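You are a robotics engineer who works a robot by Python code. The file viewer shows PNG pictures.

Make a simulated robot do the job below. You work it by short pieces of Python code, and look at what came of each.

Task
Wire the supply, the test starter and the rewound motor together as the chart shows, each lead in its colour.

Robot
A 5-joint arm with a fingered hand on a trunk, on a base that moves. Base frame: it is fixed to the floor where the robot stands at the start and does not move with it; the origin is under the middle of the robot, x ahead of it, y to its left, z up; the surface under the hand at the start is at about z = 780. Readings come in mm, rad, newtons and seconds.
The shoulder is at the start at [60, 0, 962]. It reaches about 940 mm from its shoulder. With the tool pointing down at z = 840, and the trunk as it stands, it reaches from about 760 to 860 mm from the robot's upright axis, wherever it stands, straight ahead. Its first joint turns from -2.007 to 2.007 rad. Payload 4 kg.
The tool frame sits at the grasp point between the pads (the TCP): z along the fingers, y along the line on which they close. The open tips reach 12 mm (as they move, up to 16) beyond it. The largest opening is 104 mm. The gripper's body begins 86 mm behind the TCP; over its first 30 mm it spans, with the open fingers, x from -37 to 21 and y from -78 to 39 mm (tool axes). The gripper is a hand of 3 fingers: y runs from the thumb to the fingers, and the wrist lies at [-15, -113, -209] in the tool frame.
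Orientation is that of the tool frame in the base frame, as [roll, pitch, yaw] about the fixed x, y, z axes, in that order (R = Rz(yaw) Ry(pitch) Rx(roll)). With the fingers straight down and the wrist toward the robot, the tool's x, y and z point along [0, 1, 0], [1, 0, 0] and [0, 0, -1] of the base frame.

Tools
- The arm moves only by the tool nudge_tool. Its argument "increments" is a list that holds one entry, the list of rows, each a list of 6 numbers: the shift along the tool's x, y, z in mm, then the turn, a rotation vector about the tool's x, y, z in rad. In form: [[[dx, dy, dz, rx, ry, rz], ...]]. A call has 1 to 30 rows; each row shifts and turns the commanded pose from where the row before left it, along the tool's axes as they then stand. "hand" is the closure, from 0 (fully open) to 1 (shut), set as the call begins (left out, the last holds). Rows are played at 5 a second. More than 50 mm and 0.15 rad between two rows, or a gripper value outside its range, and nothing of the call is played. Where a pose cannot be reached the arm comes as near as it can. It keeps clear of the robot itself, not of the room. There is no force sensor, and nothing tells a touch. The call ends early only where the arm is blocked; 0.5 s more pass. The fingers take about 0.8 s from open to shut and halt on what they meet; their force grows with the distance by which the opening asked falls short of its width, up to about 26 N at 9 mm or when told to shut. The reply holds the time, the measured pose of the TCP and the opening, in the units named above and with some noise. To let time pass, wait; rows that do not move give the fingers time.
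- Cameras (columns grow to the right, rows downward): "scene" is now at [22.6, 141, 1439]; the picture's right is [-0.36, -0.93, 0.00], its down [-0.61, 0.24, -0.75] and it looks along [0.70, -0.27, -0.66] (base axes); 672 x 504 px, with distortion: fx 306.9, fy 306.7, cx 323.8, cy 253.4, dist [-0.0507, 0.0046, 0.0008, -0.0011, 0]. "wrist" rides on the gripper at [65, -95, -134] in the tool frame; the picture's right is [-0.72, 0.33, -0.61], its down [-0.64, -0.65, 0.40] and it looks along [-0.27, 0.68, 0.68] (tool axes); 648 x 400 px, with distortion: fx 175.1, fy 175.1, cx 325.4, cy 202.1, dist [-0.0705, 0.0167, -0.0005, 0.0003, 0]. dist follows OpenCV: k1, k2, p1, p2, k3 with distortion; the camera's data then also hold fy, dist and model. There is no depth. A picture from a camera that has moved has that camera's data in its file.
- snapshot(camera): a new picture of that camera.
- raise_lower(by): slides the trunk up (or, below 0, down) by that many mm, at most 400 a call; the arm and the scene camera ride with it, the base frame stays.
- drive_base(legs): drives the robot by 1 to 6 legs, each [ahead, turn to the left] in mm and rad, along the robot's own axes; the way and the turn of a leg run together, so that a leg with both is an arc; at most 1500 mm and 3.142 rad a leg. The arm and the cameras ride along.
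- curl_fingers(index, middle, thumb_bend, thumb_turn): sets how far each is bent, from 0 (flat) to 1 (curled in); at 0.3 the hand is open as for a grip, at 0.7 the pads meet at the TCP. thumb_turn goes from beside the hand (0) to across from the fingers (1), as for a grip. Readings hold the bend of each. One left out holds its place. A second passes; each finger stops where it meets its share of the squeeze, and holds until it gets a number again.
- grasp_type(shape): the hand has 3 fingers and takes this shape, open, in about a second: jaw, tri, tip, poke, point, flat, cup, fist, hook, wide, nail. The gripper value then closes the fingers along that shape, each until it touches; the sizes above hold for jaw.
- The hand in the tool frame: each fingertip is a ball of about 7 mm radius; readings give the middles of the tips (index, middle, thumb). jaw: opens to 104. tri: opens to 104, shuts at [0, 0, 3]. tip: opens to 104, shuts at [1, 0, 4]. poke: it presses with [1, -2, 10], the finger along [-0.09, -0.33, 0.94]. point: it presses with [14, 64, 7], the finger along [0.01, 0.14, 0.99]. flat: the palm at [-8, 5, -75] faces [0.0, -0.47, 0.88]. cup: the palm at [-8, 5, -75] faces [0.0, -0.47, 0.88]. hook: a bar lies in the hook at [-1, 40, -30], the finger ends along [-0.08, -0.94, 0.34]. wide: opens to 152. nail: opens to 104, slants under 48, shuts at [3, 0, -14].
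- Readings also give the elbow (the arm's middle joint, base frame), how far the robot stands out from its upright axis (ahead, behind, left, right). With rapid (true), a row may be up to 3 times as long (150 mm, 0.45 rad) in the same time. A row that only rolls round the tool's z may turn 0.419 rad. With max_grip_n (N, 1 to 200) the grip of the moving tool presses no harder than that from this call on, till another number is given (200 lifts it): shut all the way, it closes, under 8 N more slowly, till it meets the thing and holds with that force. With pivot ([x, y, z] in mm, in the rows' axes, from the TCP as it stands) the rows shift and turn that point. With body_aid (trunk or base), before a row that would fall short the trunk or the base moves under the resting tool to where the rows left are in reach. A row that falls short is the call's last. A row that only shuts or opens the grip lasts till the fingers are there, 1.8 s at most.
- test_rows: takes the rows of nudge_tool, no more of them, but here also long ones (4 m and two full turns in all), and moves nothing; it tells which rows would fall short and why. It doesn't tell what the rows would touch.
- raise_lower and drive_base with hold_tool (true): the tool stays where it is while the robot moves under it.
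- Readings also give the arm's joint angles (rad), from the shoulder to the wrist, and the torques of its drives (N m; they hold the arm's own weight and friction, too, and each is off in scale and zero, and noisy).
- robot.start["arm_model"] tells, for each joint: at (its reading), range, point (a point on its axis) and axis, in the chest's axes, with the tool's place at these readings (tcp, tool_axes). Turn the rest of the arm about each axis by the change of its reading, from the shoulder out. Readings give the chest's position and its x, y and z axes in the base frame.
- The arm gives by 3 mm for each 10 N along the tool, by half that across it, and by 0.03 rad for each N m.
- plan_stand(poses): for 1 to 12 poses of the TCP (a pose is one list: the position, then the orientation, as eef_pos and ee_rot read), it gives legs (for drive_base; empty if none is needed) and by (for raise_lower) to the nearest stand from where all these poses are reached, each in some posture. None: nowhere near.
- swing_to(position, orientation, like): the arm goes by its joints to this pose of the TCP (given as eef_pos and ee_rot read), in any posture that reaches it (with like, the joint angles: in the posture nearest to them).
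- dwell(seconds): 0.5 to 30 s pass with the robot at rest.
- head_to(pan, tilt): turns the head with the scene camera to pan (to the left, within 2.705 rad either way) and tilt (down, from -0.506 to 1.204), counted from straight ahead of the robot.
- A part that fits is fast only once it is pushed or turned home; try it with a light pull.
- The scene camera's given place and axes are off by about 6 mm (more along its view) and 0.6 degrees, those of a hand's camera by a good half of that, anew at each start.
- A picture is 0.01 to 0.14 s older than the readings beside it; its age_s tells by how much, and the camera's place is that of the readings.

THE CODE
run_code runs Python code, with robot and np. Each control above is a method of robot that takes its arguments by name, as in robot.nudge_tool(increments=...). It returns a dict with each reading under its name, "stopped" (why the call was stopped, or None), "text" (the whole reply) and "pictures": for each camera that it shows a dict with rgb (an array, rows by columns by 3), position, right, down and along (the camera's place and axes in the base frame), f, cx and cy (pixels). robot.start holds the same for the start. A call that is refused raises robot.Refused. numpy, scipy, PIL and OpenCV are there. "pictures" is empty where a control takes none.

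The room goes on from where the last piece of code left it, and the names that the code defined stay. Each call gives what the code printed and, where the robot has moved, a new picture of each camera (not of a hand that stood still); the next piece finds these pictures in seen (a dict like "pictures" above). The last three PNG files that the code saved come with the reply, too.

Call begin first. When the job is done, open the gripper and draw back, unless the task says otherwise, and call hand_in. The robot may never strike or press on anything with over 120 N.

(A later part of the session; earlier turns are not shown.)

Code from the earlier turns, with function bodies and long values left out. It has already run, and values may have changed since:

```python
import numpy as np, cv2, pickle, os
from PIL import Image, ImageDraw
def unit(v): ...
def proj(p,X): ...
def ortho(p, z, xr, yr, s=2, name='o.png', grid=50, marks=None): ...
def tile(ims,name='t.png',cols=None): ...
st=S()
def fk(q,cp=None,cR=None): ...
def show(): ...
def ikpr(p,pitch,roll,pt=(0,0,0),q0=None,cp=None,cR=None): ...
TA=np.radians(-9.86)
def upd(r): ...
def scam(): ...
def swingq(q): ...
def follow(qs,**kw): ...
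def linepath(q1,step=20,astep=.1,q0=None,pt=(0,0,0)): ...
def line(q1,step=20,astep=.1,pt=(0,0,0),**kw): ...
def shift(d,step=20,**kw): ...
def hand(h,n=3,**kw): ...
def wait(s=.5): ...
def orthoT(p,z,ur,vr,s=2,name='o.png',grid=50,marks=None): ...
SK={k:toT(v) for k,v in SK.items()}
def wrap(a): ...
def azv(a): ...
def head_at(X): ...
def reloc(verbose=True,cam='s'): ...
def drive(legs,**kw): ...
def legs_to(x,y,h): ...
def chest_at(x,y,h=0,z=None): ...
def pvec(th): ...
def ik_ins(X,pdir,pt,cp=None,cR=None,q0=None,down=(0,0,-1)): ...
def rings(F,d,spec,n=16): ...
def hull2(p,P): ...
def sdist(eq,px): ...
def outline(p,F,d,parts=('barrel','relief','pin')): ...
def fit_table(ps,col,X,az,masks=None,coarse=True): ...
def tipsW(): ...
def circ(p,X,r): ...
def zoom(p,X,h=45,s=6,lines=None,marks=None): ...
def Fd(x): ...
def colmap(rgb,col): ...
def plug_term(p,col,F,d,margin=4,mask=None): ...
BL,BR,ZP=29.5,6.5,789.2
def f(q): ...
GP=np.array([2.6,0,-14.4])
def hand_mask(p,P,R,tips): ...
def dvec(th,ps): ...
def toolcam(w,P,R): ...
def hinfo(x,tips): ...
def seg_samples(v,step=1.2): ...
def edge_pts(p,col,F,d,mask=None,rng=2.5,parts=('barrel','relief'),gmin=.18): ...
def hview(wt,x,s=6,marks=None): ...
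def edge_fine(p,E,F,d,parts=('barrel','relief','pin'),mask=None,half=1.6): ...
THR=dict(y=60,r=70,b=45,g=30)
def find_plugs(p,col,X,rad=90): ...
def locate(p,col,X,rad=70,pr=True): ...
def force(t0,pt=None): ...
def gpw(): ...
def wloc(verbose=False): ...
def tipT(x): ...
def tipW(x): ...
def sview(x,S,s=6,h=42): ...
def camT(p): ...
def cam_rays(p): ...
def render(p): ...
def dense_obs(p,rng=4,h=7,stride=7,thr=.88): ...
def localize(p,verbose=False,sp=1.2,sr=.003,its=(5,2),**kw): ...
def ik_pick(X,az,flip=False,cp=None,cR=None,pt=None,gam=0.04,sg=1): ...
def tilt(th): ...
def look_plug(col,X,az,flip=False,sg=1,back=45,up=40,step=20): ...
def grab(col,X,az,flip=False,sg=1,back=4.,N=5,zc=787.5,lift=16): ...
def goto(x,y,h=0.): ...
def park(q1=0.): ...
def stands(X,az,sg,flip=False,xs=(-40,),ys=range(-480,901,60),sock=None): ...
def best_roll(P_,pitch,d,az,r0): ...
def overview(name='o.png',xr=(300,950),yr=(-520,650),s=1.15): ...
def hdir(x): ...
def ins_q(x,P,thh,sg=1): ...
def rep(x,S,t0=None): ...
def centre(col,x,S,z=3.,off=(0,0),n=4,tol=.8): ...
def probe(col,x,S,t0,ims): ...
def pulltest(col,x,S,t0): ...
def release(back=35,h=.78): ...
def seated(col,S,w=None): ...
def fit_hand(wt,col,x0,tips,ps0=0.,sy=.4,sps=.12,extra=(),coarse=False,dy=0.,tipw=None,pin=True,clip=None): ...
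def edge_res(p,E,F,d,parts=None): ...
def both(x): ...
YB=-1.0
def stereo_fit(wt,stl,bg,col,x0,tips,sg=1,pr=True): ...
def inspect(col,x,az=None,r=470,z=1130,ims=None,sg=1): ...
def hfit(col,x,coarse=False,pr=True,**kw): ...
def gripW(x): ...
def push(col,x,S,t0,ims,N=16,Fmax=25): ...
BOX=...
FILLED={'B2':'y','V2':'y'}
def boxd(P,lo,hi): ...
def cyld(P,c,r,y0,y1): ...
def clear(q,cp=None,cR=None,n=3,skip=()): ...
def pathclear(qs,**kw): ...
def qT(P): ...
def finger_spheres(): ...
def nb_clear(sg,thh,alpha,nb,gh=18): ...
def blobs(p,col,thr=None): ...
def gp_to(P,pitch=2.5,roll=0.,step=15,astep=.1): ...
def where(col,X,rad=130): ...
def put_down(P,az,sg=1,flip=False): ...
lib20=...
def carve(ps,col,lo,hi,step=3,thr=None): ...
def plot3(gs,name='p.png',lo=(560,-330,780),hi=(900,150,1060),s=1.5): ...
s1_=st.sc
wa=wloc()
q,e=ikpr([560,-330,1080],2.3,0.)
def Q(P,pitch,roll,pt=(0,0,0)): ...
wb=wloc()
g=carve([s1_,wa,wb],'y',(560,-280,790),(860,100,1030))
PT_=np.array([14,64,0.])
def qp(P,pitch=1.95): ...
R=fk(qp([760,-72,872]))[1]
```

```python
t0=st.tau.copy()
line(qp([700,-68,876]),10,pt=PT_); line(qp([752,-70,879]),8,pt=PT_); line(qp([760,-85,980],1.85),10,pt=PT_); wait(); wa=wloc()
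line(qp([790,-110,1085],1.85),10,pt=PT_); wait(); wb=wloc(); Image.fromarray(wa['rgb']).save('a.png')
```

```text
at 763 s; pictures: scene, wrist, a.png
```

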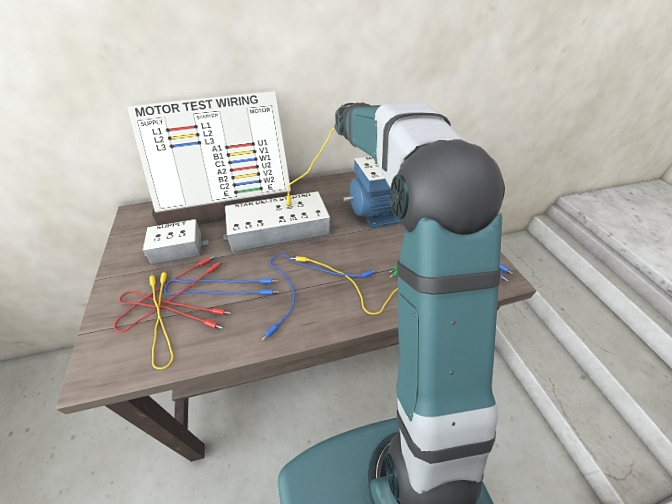

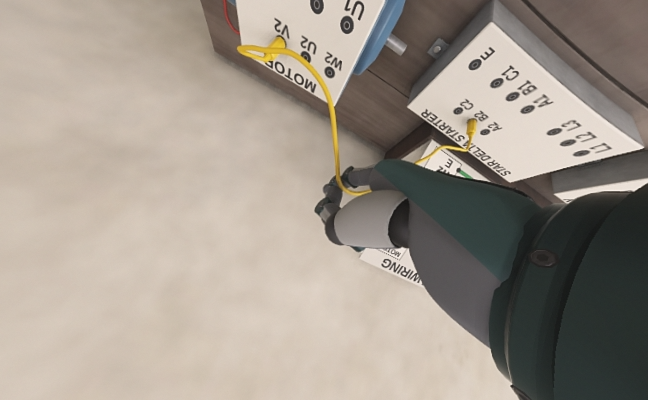

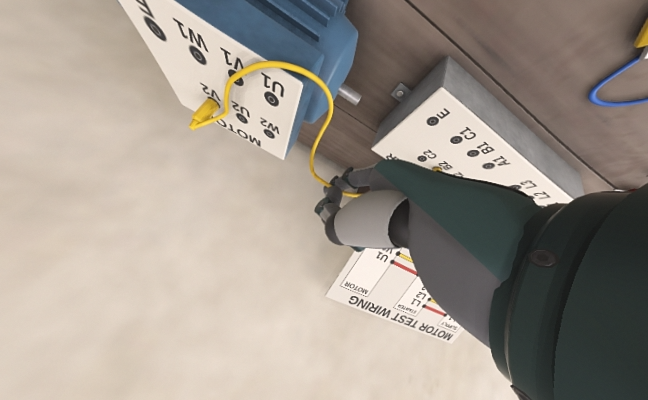

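```python
line(qp([915,-115,1050],1.9),10,pt=PT_)
P=linepath(qp([900,-75,915],2.35),10,pt=PT_); print(pathclear(P)); follow(P); wait(); wa=wloc()
P=linepath(qp([850,-68,900],2.6),8,pt=PT_); print(pathclear(P)); follow(P); wait(); wb=wloc()
P=linepath(qp([790,-65,940],2.6),8,pt=PT_); print(pathclear(P)); follow(P); wait(); tile([Image.fromarray(p['rgb']) for p in (wa,wb)])
```

```text
Traceback (most recent call last):
  File "code95", line 3, in <module>
    P=linepath(qp([900,-75,915],2.35),10,pt=PT_); print(pathclear(P)); follow(P); wait(); wa=wloc()
               ~~^^^^^^^^^^^^^^^^^^^^
  File "code93", line 4, in qp
    def qp(P,pitch=1.95): return Q(P,pitch,-2.95,pt=PT_)
                                 ~^^^^^^^^^^^^^^^^^^^^^^
  File "code92", line 3, in Q
    q,e=ikpr(np.array(P,float),pitch,roll,pt=pt); assert e<1,(q,e); return q
                                                         ^^^
AssertionError: (array([ 0.073,  1.237,  0.215,  0.898, -2.95 ]), np.float64(24.25269043521016))
at 766 s; pictures: scene, wrist
```

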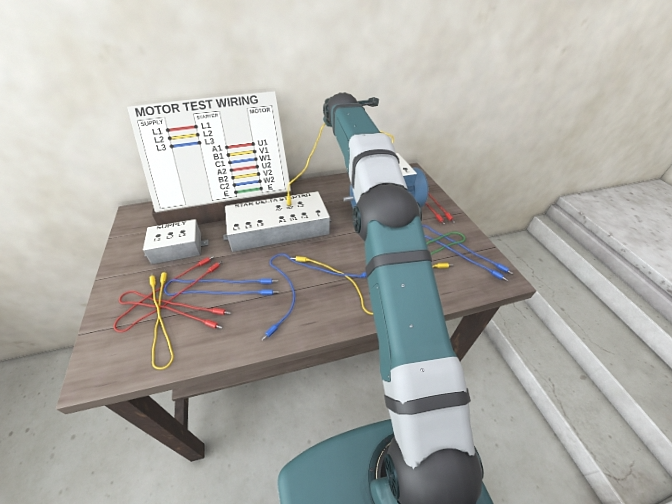

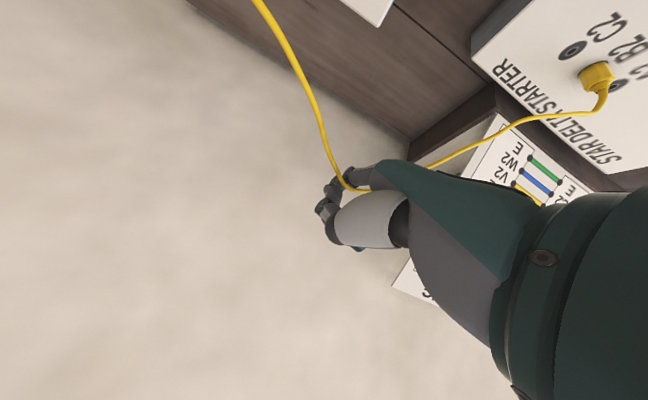

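```python
shift([-120,0,0],15); drive([[120,0]]); show()
P=linepath(qp([905,-75,915],2.4),10,pt=PT_); print(pathclear(P)); follow(P); wait(); wa=wloc()
P=linepath(qp([880,-65,880],2.75),8,pt=PT_); print(pathclear(P)); follow(P); wait(); wb=wloc()
tile([Image.fromarray(p['rgb']) for p in (wa,)])
```

```text
t 769.5 p [ 898.201 -107.272 1111.9  ] rpy [-1.264  0.178 -1.768] q [ 0.134  0.478  1.45  -0.024 -2.953] w 96.1 base [80.297 14.196 -0.   ] cz 965.9 stopped None
(81, 'palm4', 'chart')
(63, 'palm4', 'starter')
at 776 s; pictures: scene, wrist, t.png
```

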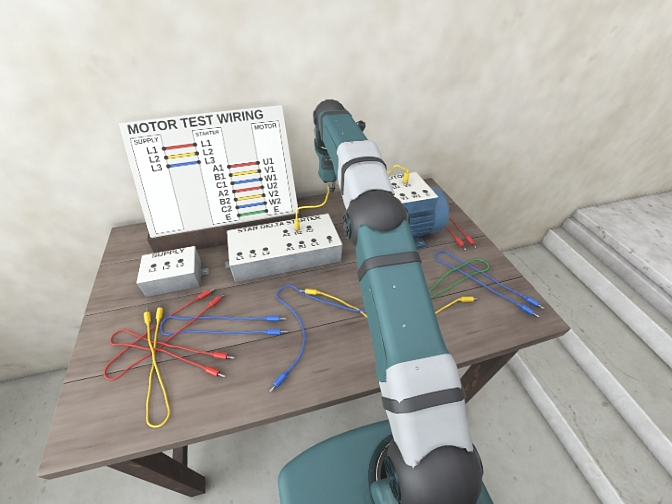

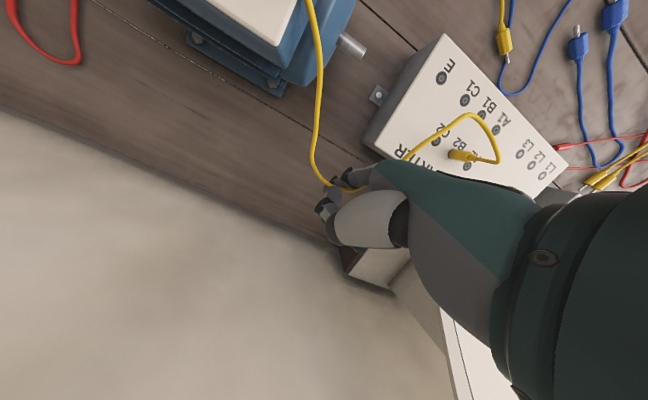

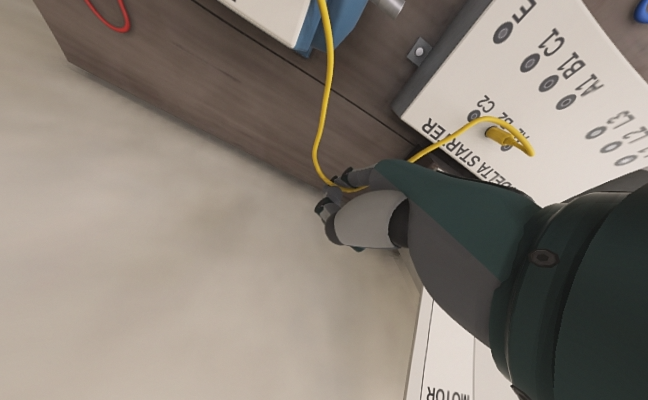

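```python
P=linepath(qp([885,-62,835],2.95),8,pt=PT_); print(pathclear(P)); follow(P)
R=fk(st.qc)[1]; fd=R@unit([.01,.14,.99]); print(fd); shift(-fd*70+[-10,0,-5],10); wait(); wa=wloc(); shift([-20,0,110],20); wait(); wb=wloc(); Image.fromarray(wa['rgb']).save('a.png')
```

```text
Traceback (most recent call last):
  File "code97", line 2, in <module>
    P=linepath(qp([885,-62,835],2.95),8,pt=PT_); print(pathclear(P)); follow(P)
               ~~^^^^^^^^^^^^^^^^^^^^
  File "code93", line 4, in qp
    def qp(P,pitch=1.95): return Q(P,pitch,-2.95,pt=PT_)
                                 ~^^^^^^^^^^^^^^^^^^^^^^
  File "code92", line 3, in Q
    q,e=ikpr(np.array(P,float),pitch,roll,pt=pt); assert e<1,(q,e); return q
                                                         ^^^
AssertionError: (array([ 0.068,  1.262,  0.215,  1.473, -2.95 ]), np.float64(35.25603605930697))
at 776 s; pictures: none, as the robot has not moved
```

```python
P=linepath(qp([878,-62,850],2.75),8,pt=PT_); print(pathclear(P)); follow(P)
R=fk(st.qc)[1]; fd=R@unit([.01,.14,.99]); print(fd); shift(-fd*70+[-10,0,-5],10); wait(); wa=wloc(); shift([-20,0,110],20); wait(); wb=wloc(); Image.fromarray(wa['rgb']).save('a.png')
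```

```text
(37, 'palm4', 'starter')
[ 0.762 -0.157 -0.628]
at 782 s; pictures: scene, wrist, a.png
```

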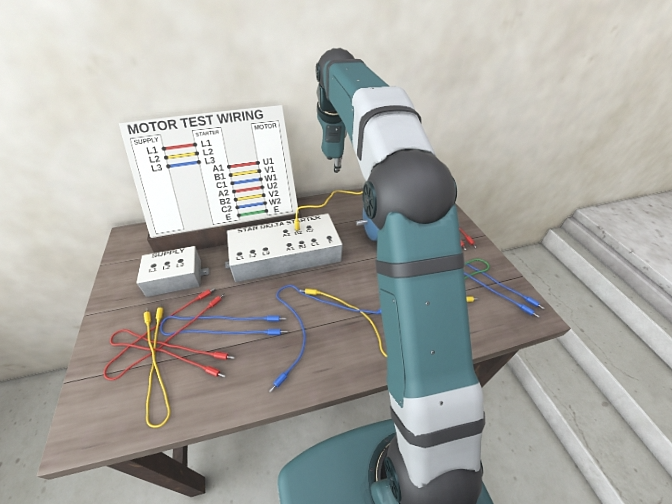

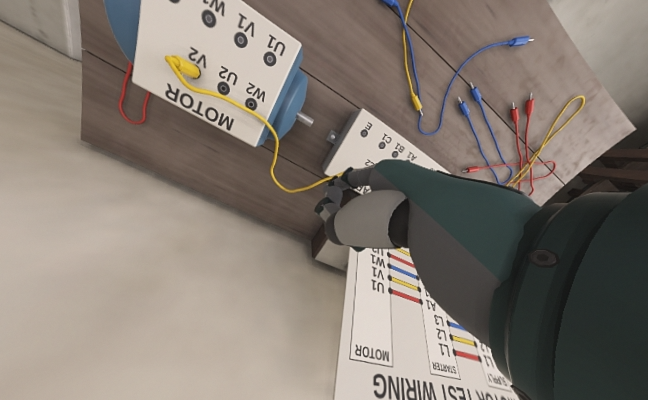

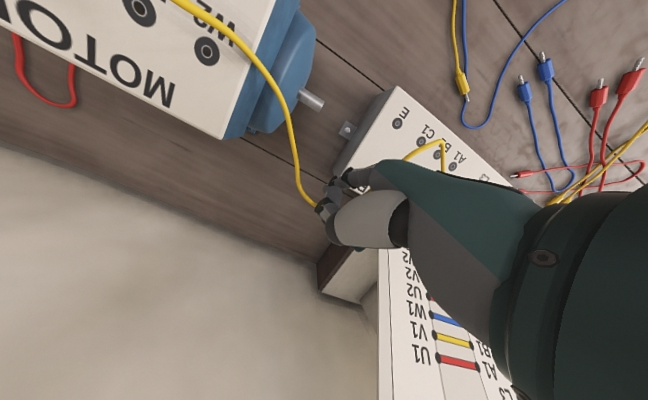

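```python
shift([-120,0,80],25); swingq(Q([640,-100,1120],2.5,-1.4)); wait(); wc=wloc(); upd(robot.grasp_type(shape='nail')); hand(.76,3)
swingq(Q([700,-220,1080],2.45,0.)); wait(); wd=wloc()
park(0.9); head_at([760,-80,880]); s,n=localize(scam())
def plot3(gs,name='p.png',lo=(600,-330,780),hi=(950,150,1080),s=1.4):
    W_=int((hi[1]-lo[1])*s); H1=int((hi[0]-lo[0])*s); H2=int((hi[2]-lo[2])*s); ims=[]
    for ax,H in ((0,H1),(2,H2)):
        im=Image.new('RGB',(W_,max(H1,H2)),'white'); d=ImageDraw.Draw(im); t=lambda P:((hi[1]-P[1])*s,(hi[ax]-P[ax])*s)
        for k in ('starter','supply','tbox'): a,b=BOX[k]; d.rectangle([*t(b),*t((a[0],a[1],max(a[2],783)))],outline='gray')
        for k,P in SK.items(): a,b=t(P); d.ellipse([a-4,b-4,a+4,b+4],outline='black')
        for y in range(-500,650,50): d.text((t((0,y,0))[0],0),str(y),fill='black')
        for x in range(300,1200,50): d.text((0,t((x,0,x))[1]-5),str(x),fill='black')
        for g,c in gs:
            for P in g: a,b=t(P); d.rectangle([a-1,b-1,a+1,b+1],fill=c)
        ims.append(im)
    tile(ims,name)
g=carve([s,wc,wd],'y',(660,-280,790),(930,110,1060)); plot3([(g,'orange')])
```

```text
at 795 s; pictures: scene, wrist, p.png
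```

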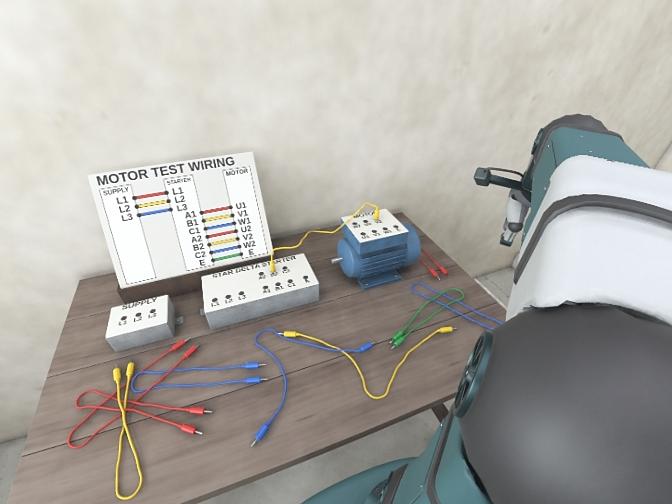

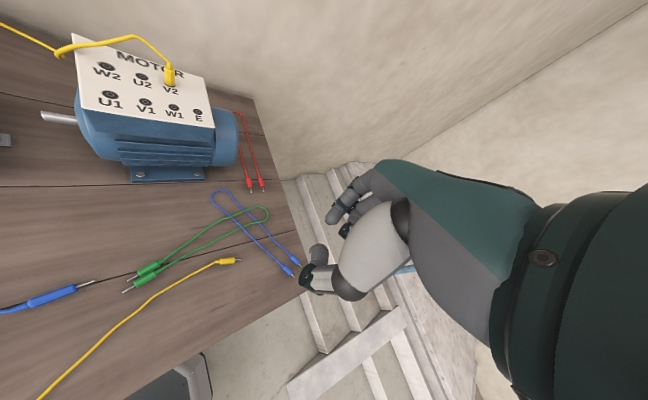

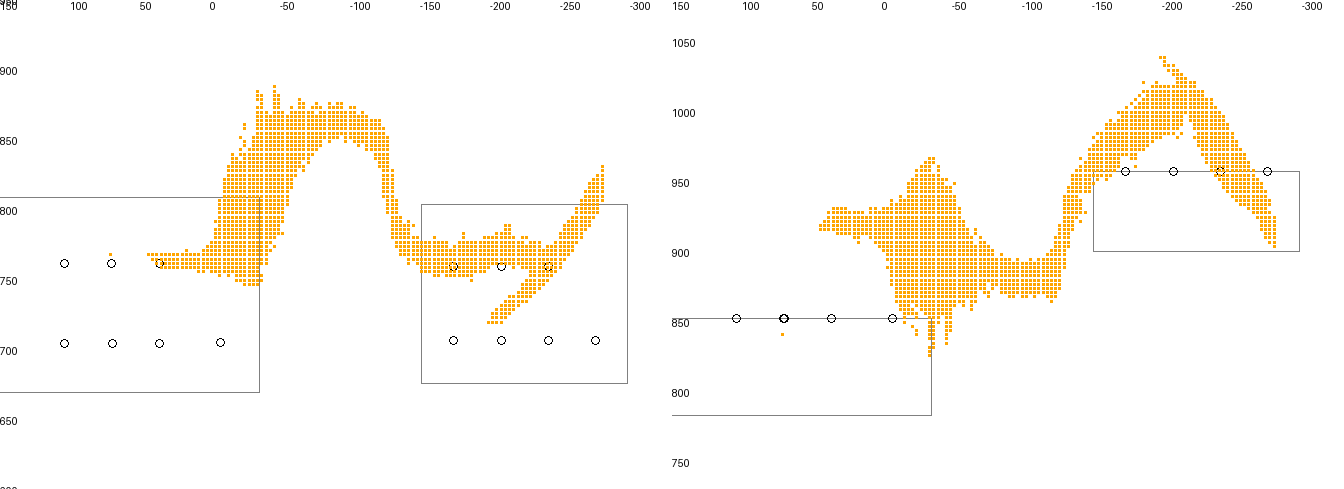

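```python
lib21 = r'''
def Q(P,pitch,roll,pt=(0,0,0)):
    q,e=ikpr(np.array(P,float),pitch,roll,pt=pt); assert e<1,(q,e); return q
def inspect(col,x,az=None,r=470,z=1130,ims=None,sg=1,pitch=2.85):
    sh=st.cp+st.cR@np.array([60,0,0]); P=np.r_[(sh+azv(az)*r)[:2],z]; H=st.cp+st.cR@np.array([25,148,490])
    rolls=np.arange(-1.2,1.2,.1); roll=min(rolls,key=lambda r_:abs(fk(ikpr(P,pitch,r_,pt=GP)[0])[1][:,0]@unit(H-P)-sg*.22))
    q=Q(P,pitch,roll,GP); xd=fk(q)[1][:,0]; q0=Q(P-sg*xd*45+[0,0,20],pitch,roll,GP)
    line(q0,22,.11); head_at(P); wait(); bg=scam()['rgb']; line(q,15); wait(1)
    w=wloc(); wt=toolcam(w,st.pt,st.Rt); s,n=localize(scam()); stl=toolcam(s,st.pt,st.Rt); st.wt=wt
    x,e,n_=fit_hand(wt,col,x,st.tips,sps=.01,ps0=x[4],dy=YB,coarse=True,pin=False)
    x=stereo_fit(wt,stl,bg,col,x,st.tips,sg); mid=(st.tips[0]+st.tips[2])/2; d=dvec(x[3],x[4])
    st.ycen=(x[:3]+d*((mid-x[:3])@d))[1]; st.ps=x[4]; st.insp=(wt,stl,bg,st.tips.copy(),x.copy()); print(' landmarks',st.nl,n,'roll %.1f'%roll)
    if ims is not None: ims+=[hview(wt,x,4),zoom(stl,GP,21,8,lines=outline(stl,x[:3],d))]
    return x
def approach_pick(col,X,az,sg=1,flip=False,up=150):
    q,th,e=ik_pick(X-sg*azv(az)*45+[0,0,up],az,flip,sg=sg); assert e<1,(q,e); swingq(q); st.ps=None
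    X,az2,w=look_plug(col,X,az,flip,sg)
    if abs(wrap(az2-az))>2.4: az2=wrap(az2+np.pi)
    return X,az2
def gripW(x):
    mid=(st.tips[0]+st.tips[2])/2; d=dvec(x[3],x[4]); return st.pt+st.Rt@(x[:3]+d*((mid-x[:3])@d))
def push(col,x,S,t0,ims,N=16,Fmax=25):
    hand(1.0,2,max_grip_n=N); x=hfit(col,x,pr=False)
    for i in range(16):
        T=tipW(x)-S; lat=(S-gripW(x))[:2]; nl=np.linalg.norm(lat)
        lat=lat*min(.7,2.5/max(nl,1e-6)) if nl>1.2 else lat*0
        shift([lat[0],lat[1],-1.2 if nl>4 else -2.5]); x=hfit(col,x,pr=False); T=rep(x,S,t0); F=force(t0)
        if T[2]<-15.2 or F[2]>Fmax or st.w<1.5 or (F[2]>9 and T[2]>-4): break
    ok=T[2]<-15.2
    if ok and F[2]<16:
        shift([0,0,-min(4,(17-F[2])*.6)]); x=hfit(col,x,pr=False); rep(x,S,t0)
    ims.append(sview(x,S,4)); return x,ok
def put_down(P,az,sg=1,flip=False):
    P=np.array([P[0],P[1],790.]); q,th,e=ik_pick(P+[0,0,35],az,flip,sg=sg); assert e<1,(q,e); line(q,12); wait(); t0=st.tau.copy()
    q,th,e=ik_pick(P+[0,0,1.5],az,flip,sg=sg); assert e<1,(q,e); line(q,5); wait(); print('down',force(t0).round(1))
    hand(.76,5); shift([0,0,50],8); st.ps=None
def gp_to(P,pitch=2.5,roll=0.,step=15,astep=.1): return line(Q(P,pitch,roll,GP),step,astep,pt=GP)
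def overview(name='o.png',xr=(300,950),yr=(-520,650),s=1.15):
    sc,n=localize(scam()); ortho(sc,786,xr,yr,s,name); st.sc=sc; return sc
'''
open('lib21.py','w').write(lib21); exec(lib21)
X,az,e=locate(s,'b',[485,-90,ZP],30)
drive([[-120,0]]); head_at([800,150,900]); reloc(False); show()
X,az=approach_pick('b',X,az,-1); xh=grab('b',X,az,sg=-1,back=4)
hand(1.0,2,max_grip_n=10); shift([0,15,70],12); ims=[]; xh=inspect('b',xh,0.0,z=1150,ims=ims,sg=-1); tile(ims)
```

```text
plug [482.9 -88.6] -82.1 rms 0.088 others [([480.0, -69.0], 90)]
t 797.4 p [ 305.332 -317.467 1104.2  ] rpy [-3.136  0.004  0.671] q [ 0.902 -0.202  1.854  0.848 -0.005] w 25.8 base [-38.334  18.904   0.001] cz 964.8 stopped None
plug [483.5 -88.5] -80.5 rms 0.056 others [([482.0, -68.0], 90)]
tilt 19 at [ 0.5  0.6 -2. ] F [ 0.7 -0.5 -0.2] 51
th 159.3 psi 0.1 face 19.1 off [-0.2 -0.9 -0.5] tip [-29.9  -2.7  -1.9] 0.16 53 w 7.9
stereo th 161.7 psi -1.3 face 18.5 off [-0.2 -1.1 -0.7] tip [-29.1  -4.2  -3.6] res 14.0 207
 landmarks 485 274 roll 0.6
at 820 s; pictures: scene, wrist, t.png
```

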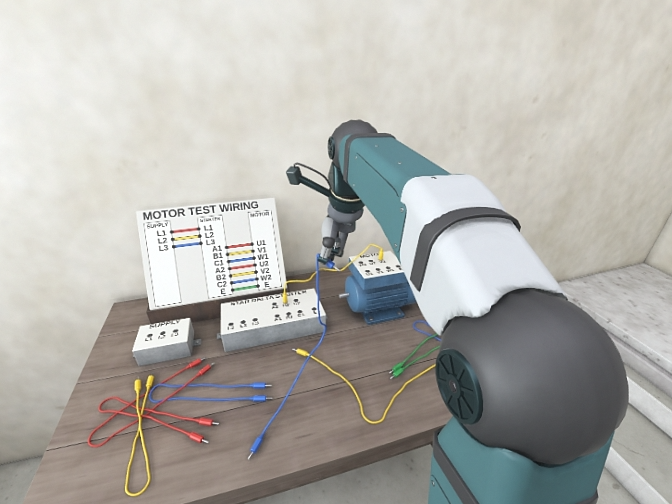

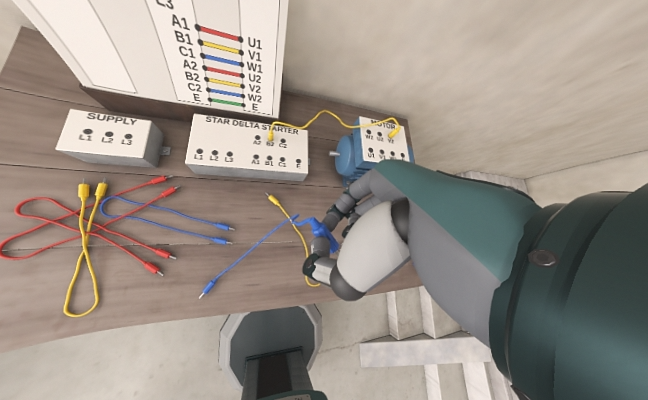

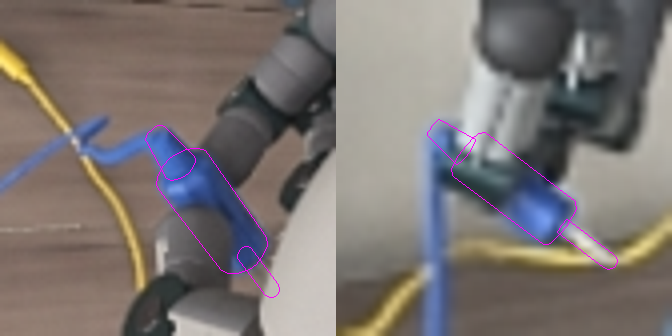

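```python
def to_socket(col,x,key,sg,thh,via,h=14,front=60):
    S=SK[key]
    P=linepath(ins_q(x,via,thh,sg),20,.1); print('clear',pathclear(P)); follow(P); wait(); x=hfit(col,x,True)
    P=linepath(ins_q(x,S+[-front,0,h+6],thh,sg),15); print('clear',pathclear(P)); follow(P)
    P=linepath(ins_q(x,S+[0,0,h],thh,sg),8); print('clear',pathclear(P),'final',clear(ins_q(x,S+[0,0,-16],thh,sg))); follow(P); wait(); x=hfit(col,x,True); rep(x,S)
    return x
S_=SK['C2']; xh=to_socket('b',xh,'C2',-1,20,[600,20,930]); xh=centre('b',xh,S_,z=5); sview(xh,S_,8).save('a.png')
```

```text
clear (90, 'thIP', 'table')
th 163.0 psi -1.3 face 18.9 off [ 0.1 -1.5  0.3] tip [-29.5  -4.1  -3.9] 0.19 58 w 7.4
clear (41, 'palm4', 'starter')
clear (18, 'thIP', 'plugB2') final [(5, 'palm4', 'starter'), (12, 'thIP', 'plugB2'), (49, 'palm4', 'shaft')]
th 165.8 psi -1.3 face 18.4 off [ 0.1 -1.6  0.2] tip [-30.5  -4.2  -6.2] 0.24 56 w 7.7
 tip [ 0.3 -0.7 14.2] dir [-0.09 -0.04] th 14 F None w 7.7 nl 1131 fit 0.24/56
 tip [ 0.6 -0.3  4.9] dir [-0.09 -0.04] th 14 F None w 7.7 nl 1133 fit 0.25/54
at 831 s; pictures: scene, wrist, a.png
```

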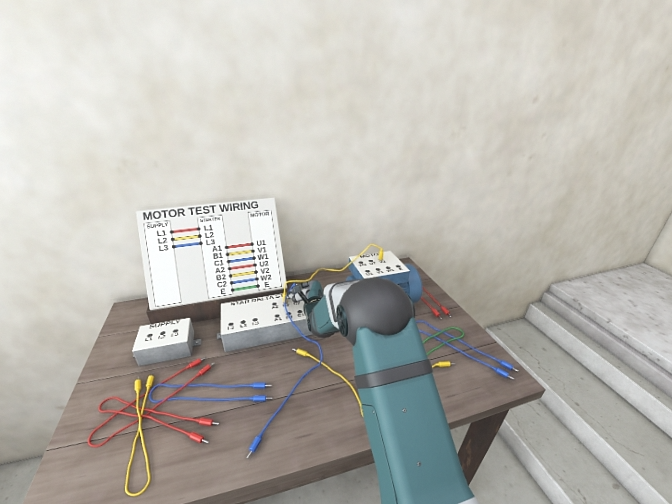

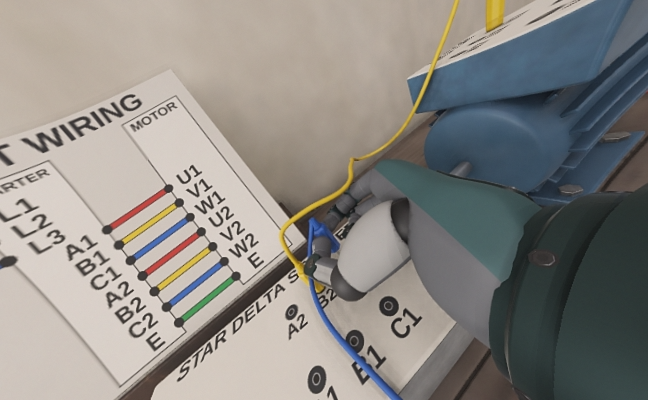

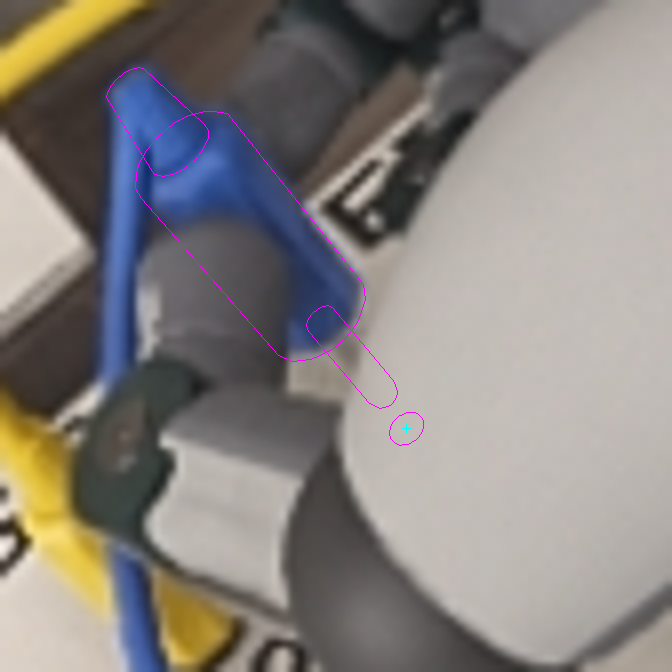

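```python
def probe(col,x,S,t0,ims):
    for i in range(9):
        shift([0,0,-2.]); x=hfit(col,x,pr=False); T=rep(x,S,t0); F=force(t0)
        if T[2]<-5 or F[2]>5: break
    ims.append(sview(x,S,4)); return x,T[2]<-4.5
ims=[]; t0=st.tau.copy(); xh,inn=probe('b',xh,S_,t0,ims); print('in',inn)
if inn:
    xh,ok=push('b',xh,S_,t0,ims); print('home',ok)
tile(ims)
```

```text
tip [ 0.8 -0.2  2.6] dir [-0.08 -0.04] th 15 F [-1.  -0.2  0.3] w 7.7 nl 1129 fit 0.22/55
 tip [ 0.9 -0.   0.9] dir [-0.08 -0.04] th 15 F [-0.8 -0.1  0.4] w 7.7 nl 1132 fit 0.23/56
 tip [1.  0.1 0.1] dir [-0.08 -0.04] th 15 F [-0.2 -0.2  0.3] w 7.7 nl 1127 fit 0.24/56
 tip [ 0.5 -0.2 -2.3] dir [-0.09 -0.04] th 14 F [-1.2 -0.   0.9] w 7.7 nl 1131 fit 0.17/56
 tip [ 0.6  0.  -3.9] dir [-0.08 -0.04] th 15 F [-1.7  0.2  1.6] w 7.7 nl 1143 fit 0.15/55
 tip [ 0.8  0.1 -4.6] dir [-0.08 -0.04] th 15 F [-0.1 -0.1  2.7] w 7.7 nl 1138 fit 0.14/53
 tip [ 1.1  0.1 -5.7] dir [-0.07 -0.03] th 15 F [-1.5 -0.1  5.6] w 6.4 nl 1131 fit 0.18/53
in True
 tip [-0.3  0.2 -9.8] dir [-0.04 -0.01] th 18 F [ 4.1 -0.8  2. ] w 6.2 nl 1127 fit 0.24/55
 tip [ -0.3   0.3 -10.2] dir [-0.04 -0.01] th 17 F [-0.2 -0.5  6.1] w 5.8 nl 1135 fit 0.23/55
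 tip [ -0.6   0.4 -12. ] dir [-0.02  0.  ] th 18 F [ 3.8 -1.4  7. ] w 5.8 nl 1118 fit 0.22/57
 tip [ -0.5   0.4 -12.7] dir [-0.02  0.01] th 19 F [ 2.6 -1.   9.5] w 5.9 nl 1114 fit 0.19/56
 tip [ -0.    0.1 -15.6] dir [-0.02  0.  ] th 19 F [ 0.8 -0.5  8.4] w 5.9 nl 1123 fit 0.23/57
 tip [ -0.2   0.2 -17.8] dir [-0.02  0.01] th 19 F [ 0.1  0.  13. ] w 6.0 nl 1116 fit 0.21/56
home True
at 846 s; pictures: scene, wrist, t.png
```

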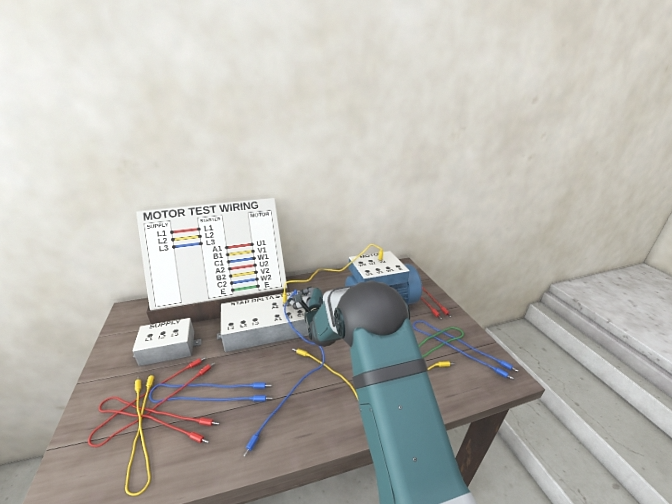

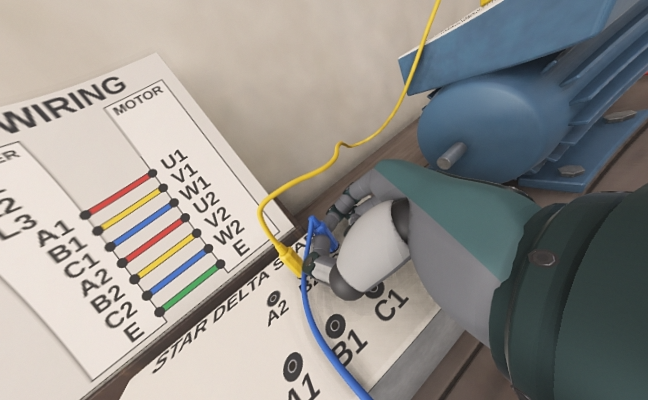

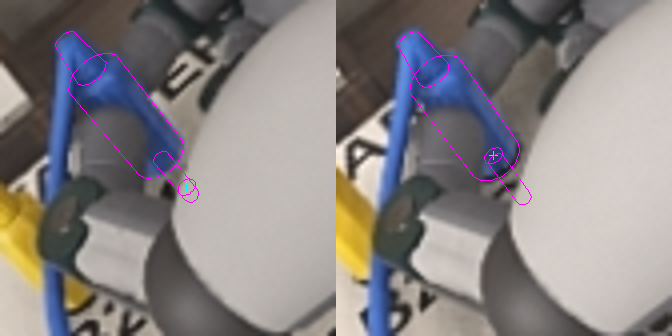

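```python
shift([0,0,-2.5]); xh=hfit('b',xh,pr=False); rep(xh,S_,t0)
print('holds',pulltest('b',xh,S_,t0)); release(); st.ps=None; shift([-45,-5,20],10); wait(); dz,im=seated('b',S_); print('gap',dz); FILLED['C2']='b'
shift([-60,0,70],20); im.save('a.png')
park(1.0); head_at([600,50,790]); s=overview(xr=(300,900),yr=(-520,600),s=1.2)
```

```text
tip [ -0.3  -0.1 -17.8] dir [-0.02  0.  ] th 18 F [-0.7  0.5 14.9] w 5.8 nl 1114 fit 0.24/58
 tip [ -1.4  -0.  -17.5] dir [-0.05 -0.01] th 17 F [-0.4 -0.9 -2.5] w 5.3 nl 1124 fit 0.20/55
holds True
gap -1.4290049234270383
at 864 s; pictures: scene, wrist, a.png, o.png
```

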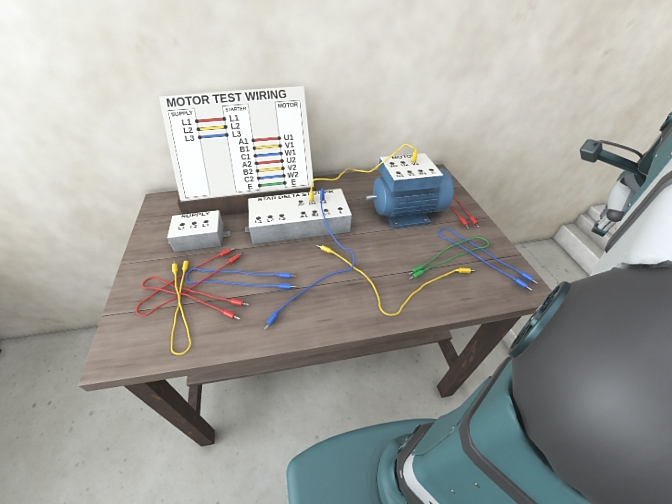

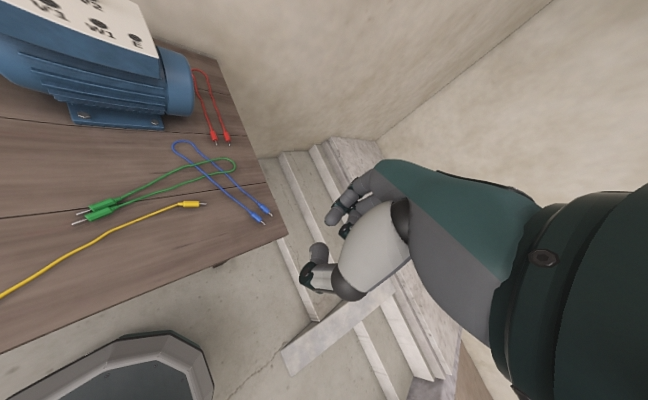

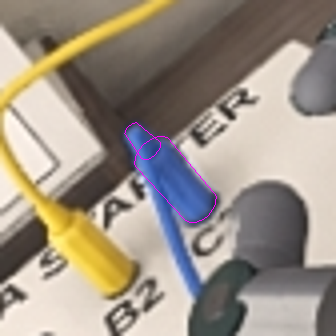

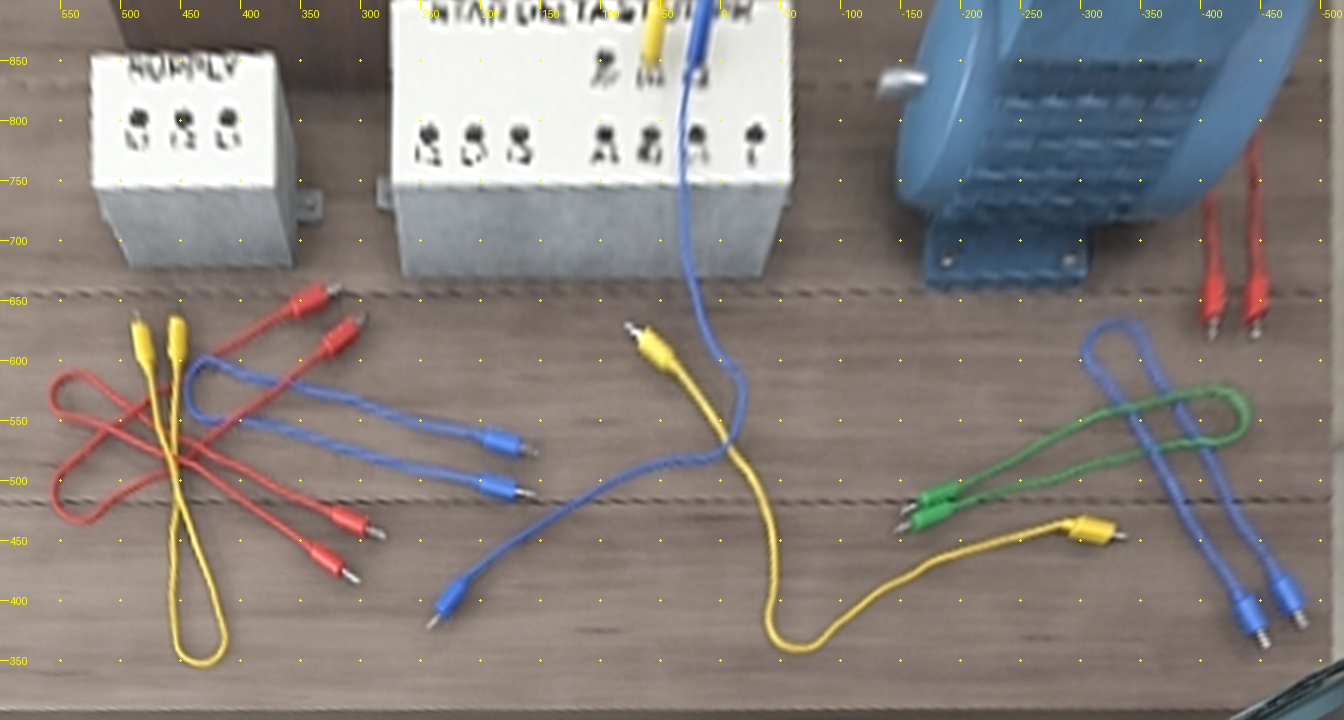

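```python
park(0.); goto(-40,230)
swingq(Q([500,380,960],2.7,0)); line(Q([545,385,850],2.6,0),20); wait(); wa=wloc()
line(Q([560,490,850],2.9,-0.9),20); wait(); wb=wloc()
tile([ortho(p,786,(440,660),(330,590),3,None) for p in (wa,wb)])
```

```text
base [-43.556 230.834   0.009] G [-0.2  0.2] -0.0003
at 884 s; pictures: scene, wrist, t.png
```

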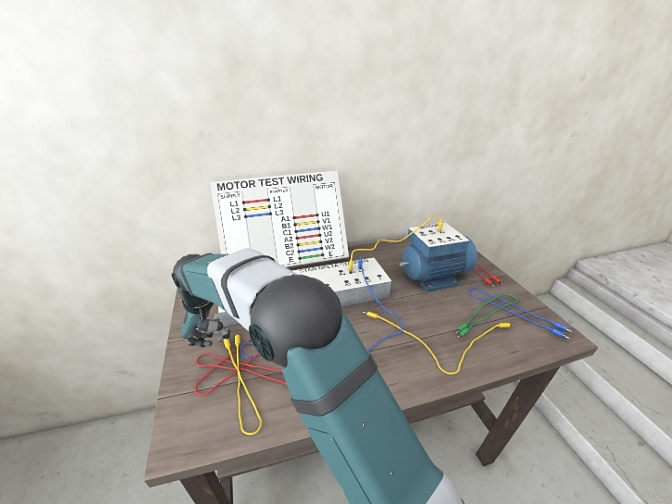

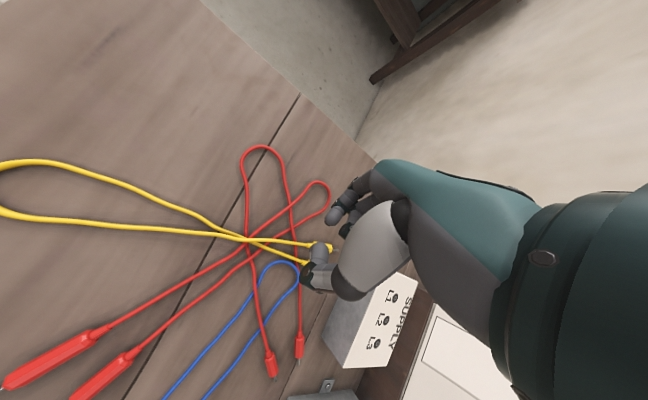

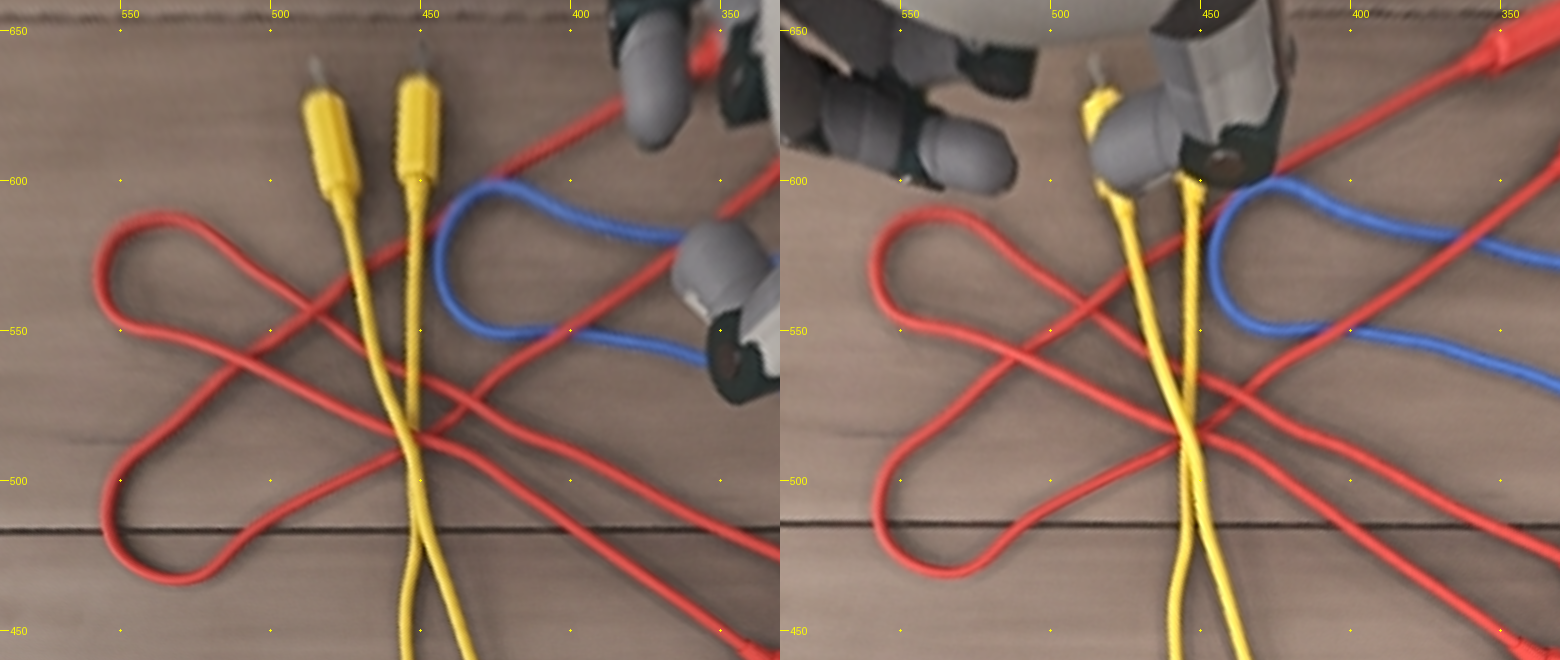

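```python
XL,azL,e=locate(wa,'y',[612,480,ZP],22); XR,azR,e=locate(wa,'y',[617,451,ZP],22)
shift([0,0,120],25); park(0.)
drive(legs_to(-40,1010,0)); drive(legs_to(100,1010,0)); head_at([800,300,900]); reloc()
for P_,a in ((XL,azL),):
    q,th,e=ik_pick(np.r_[P_[:2],790],a); print(tilt(th),e,q,clear(q))
```

```text
plug [605.9 478. ] -168.1 rms 0.241 others [([625.0, 483.0], 20)]
plug [609.8 450.4] 178.4 rms 0.236 others [([630.0, 450.0], 0)]
reloc n 12 res 0.07 G [ 0.8 -3. ] 0.0026 base [ 100.732 1008.097    0.003]
13.129810284952805 119.17475249303128 [ 0.849  1.409  0.243  1.987 -2.614] [(12, 'palm4', 'table'), (70, 'flange', 'supply'), (189, 'w1', 'stand')]
at 903 s; pictures: scene, wrist
```

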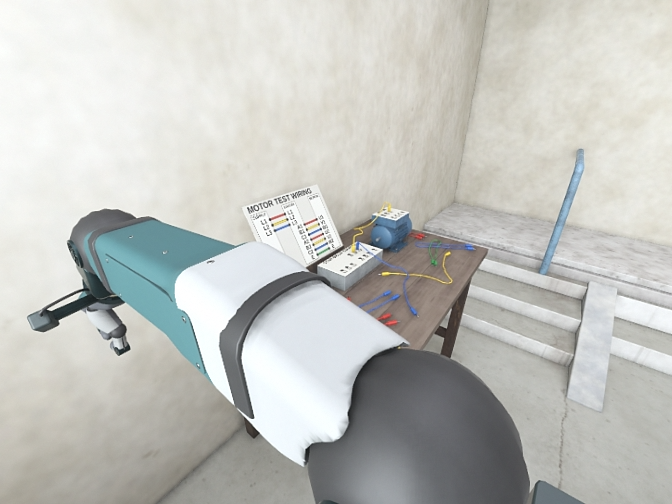

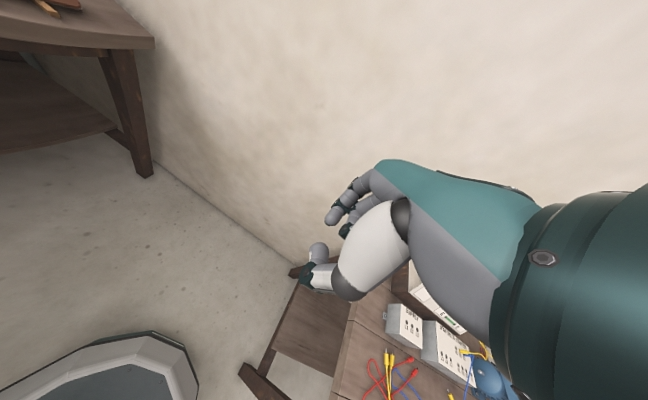

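```python
lib22 = r'''
G_GOOD=np.array([-0.1,0.3,0,-TA-0.0003])
def goto(x,y,h=0.):
    if fk(st.qc)[0][2]<1050: raise RuntimeError('raise the arm first')
    drive(legs_to(x,y,h)); print('base',st.base.round(3))
def locate(p,col,X,rad=70,pr=True,az=None):
    X=np.array(X,float); c=find_plugs(p,col,X,rad); opts=[]
    if az is not None: opts.append((X,az))
    c=sorted(c,key=lambda o:-o[2]); keep=[]
    for o in c:
        if all(abs((o[0]-k[0])@azv(k[1]+np.pi/2))>9 or np.linalg.norm(o[0]-k[0])>34 for k in keep): keep.append(o)
    keep=sorted(keep,key=lambda o:np.linalg.norm(o[0][:2]-X[:2]))
    if keep: opts+=[(keep[0][0],keep[0][1]),(keep[0][0]-azv(keep[0][1])*5,keep[0][1]+np.pi),(keep[0][0]+azv(keep[0][1])*5,keep[0][1]+np.pi)]
    if not opts: raise RuntimeError('no plug found')
    res=[]
    for o in opts:
        try: res.append(fit_table([p],col,o[0],o[1],coarse=False))
        except Exception as ex: pass
    X,a,e=min(res,key=lambda r:r[2]+(0 if az is None or abs(wrap(r[1]-az))<1.2 else .1))
    if pr: print('plug',X[:2].round(1),np.degrees(wrap(a)).round(1),'rms',round(e,3),'others',[(o[0][:2].round().tolist(),int(np.degrees(wrap(o[1])))) for o in keep[1:]])
    return X,wrap(a),e
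def look_plug(col,X,az,flip=False,sg=1,back=45,up=40,step=20):
    q,th,e=ik_pick(X-sg*azv(az)*back+[0,0,up],az,flip,sg=sg); assert e<1,(q,e); line(q,step); wait(); w=wloc()
    X,az2,e=locate(w,col,X,50,az=az)
    return X,az2,w
GT=np.array([0.4,-0.6,3.0])
def spread(X,az,sg=1,flip=False,h0=.8,h1=.15,z=790.5,along=0.):
    """tip shape down on both sides of the plug, then opened: shoves the neighbours aside"""
    upd(robot.grasp_type(shape='tip')); hand(h0,4,max_grip_n=10); G=X+azv(az)*along; G[2]=z
    def qT(P):
        q,th,e=ik_pick(P,az,flip,pt=GT,gam=.02,sg=sg); assert e<1,(q,e); return q
    line(qT(G+[0,0,30]),15); line(qT(G+[0,0,16]),7); wait(); wloc(); off=st.pt+st.Rt@GT-G-[0,0,16]; t0=st.tau.copy()
    line(qT(G-off*[.7,.7,0]),4); wait(); print('spread at',(st.p+st.R@GT-G).round(1),force(t0,GT).round(1))
    for h in np.arange(h0-.13,h1-.01,-.13): hand(float(h),2)
    hand(.5,2); shift([0,0,45],10); upd(robot.grasp_type(shape='nail')); hand(.76,4)
'''
open('lib22.py','w').write(lib22); exec(lib22)
st.G=G_GOOD.copy(); upd(st.r)
XL,azL,e=locate(wa,'y',[612,480,ZP],22,az=.2); XR,azR,e=locate(wa,'y',[617,451,ZP],22,az=0.)
q,th,e=ik_pick(np.r_[XL[:2],790],azL); print(tilt(th),e,q,clear(q))
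park(0.8); XL,azL=approach_pick('y',XL,azL); head_at(XL); XR,azR,e=locate(st.wl,'y',XR,25,az=azR)
```

```text
plug [607.7 478.4] 11.8 rms 0.05 others []
plug [612.  450.4] -1.6 rms 0.058 others []
22.24567434573087 0.00014791222447943698 [0.919 0.78  1.555 0.031 0.571] [(24, 'thenar2', 'table'), (59, 'iDIP', 'supply'), (165, 'palm4', 'starter')]
plug [609.9 480. ] 12.4 rms 0.071 others [([614.0, 453.0], 0)]
plug [614.3 452.1] -2.1 rms 0.047 others []
at 910 s; pictures: scene, wrist
```

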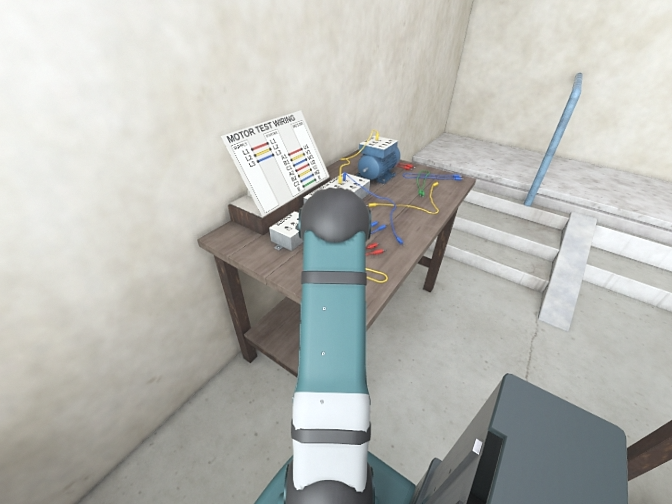

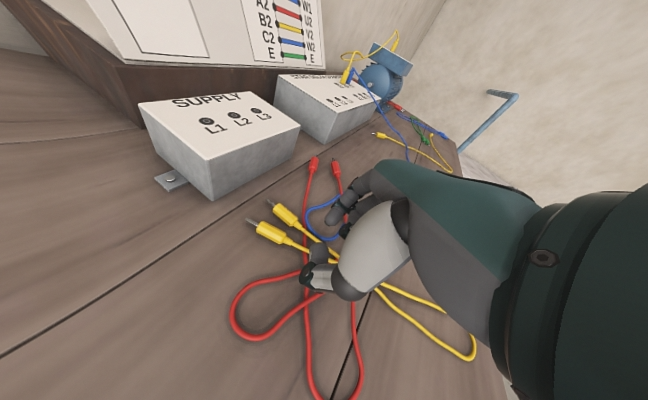

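```python
lib23 = r'''
def slide(X,az,d,sg=1,flip=False,h0=.82,along=0.,daz=0.):
    upd(robot.grasp_type(shape='tip')); hand(h0,4,max_grip_n=6); G=X+azv(az)*along; G[2]=790.
    def qT(P,a=az):
        q,th,e=ik_pick(P,a,flip,pt=GT,gam=.02,sg=sg); assert e<1,(q,e); return q
    line(qT(G+[0,0,30]),15); line(qT(G+[0,0,16]),7); wait(); wloc(); off=st.pt+st.Rt@GT-G-[0,0,16]; t0=st.tau.copy(); G=G-off*[.7,.7,0]
    line(qT(G),4); wait(); F=force(t0,GT); print('slide: down',F.round(1),'w',st.w)
    if F[2]>9: shift([0,0,30],8); raise RuntimeError('landed on something')
    hand(1.0,5); w=st.w; line(qT(G+[d[0],d[1],.3],az+daz),5,pt=GT); print(' grip',w,st.w); hand(.8,3); shift([0,0,45],10); upd(robot.grasp_type(shape='nail')); hand(.76,4)
    return X+[d[0],d[1],0],az+daz
'''
open('lib23.py','w').write(lib23); exec(lib23)
X,az=slide(XL,azL,(4,33),along=3)
X,az,w=look_plug('y',X,az); locate(w,'y',XR,20,az=azR)
xh=grab('y',X,az,back=0)
```

```text
slide: down [ 0.3 -0.4 -0.1] w 20.7
 grip 12.6 12.6
plug [613.  513.8] 17.5 rms 0.087 others []
plug [614.4 451.6] -2.4 rms 0.049 others []
tilt 19 at [ 0.5 -1.1 -1.9] F [-1.3  0.8  3.8] 165
th 22.1 psi -0.0 face 14.4 off [-0.4 -0.9  1.1] tip [30.6 -2.5 -1.2] 0.17 53 w 6.9
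at 938 s; pictures: scene, wrist
```

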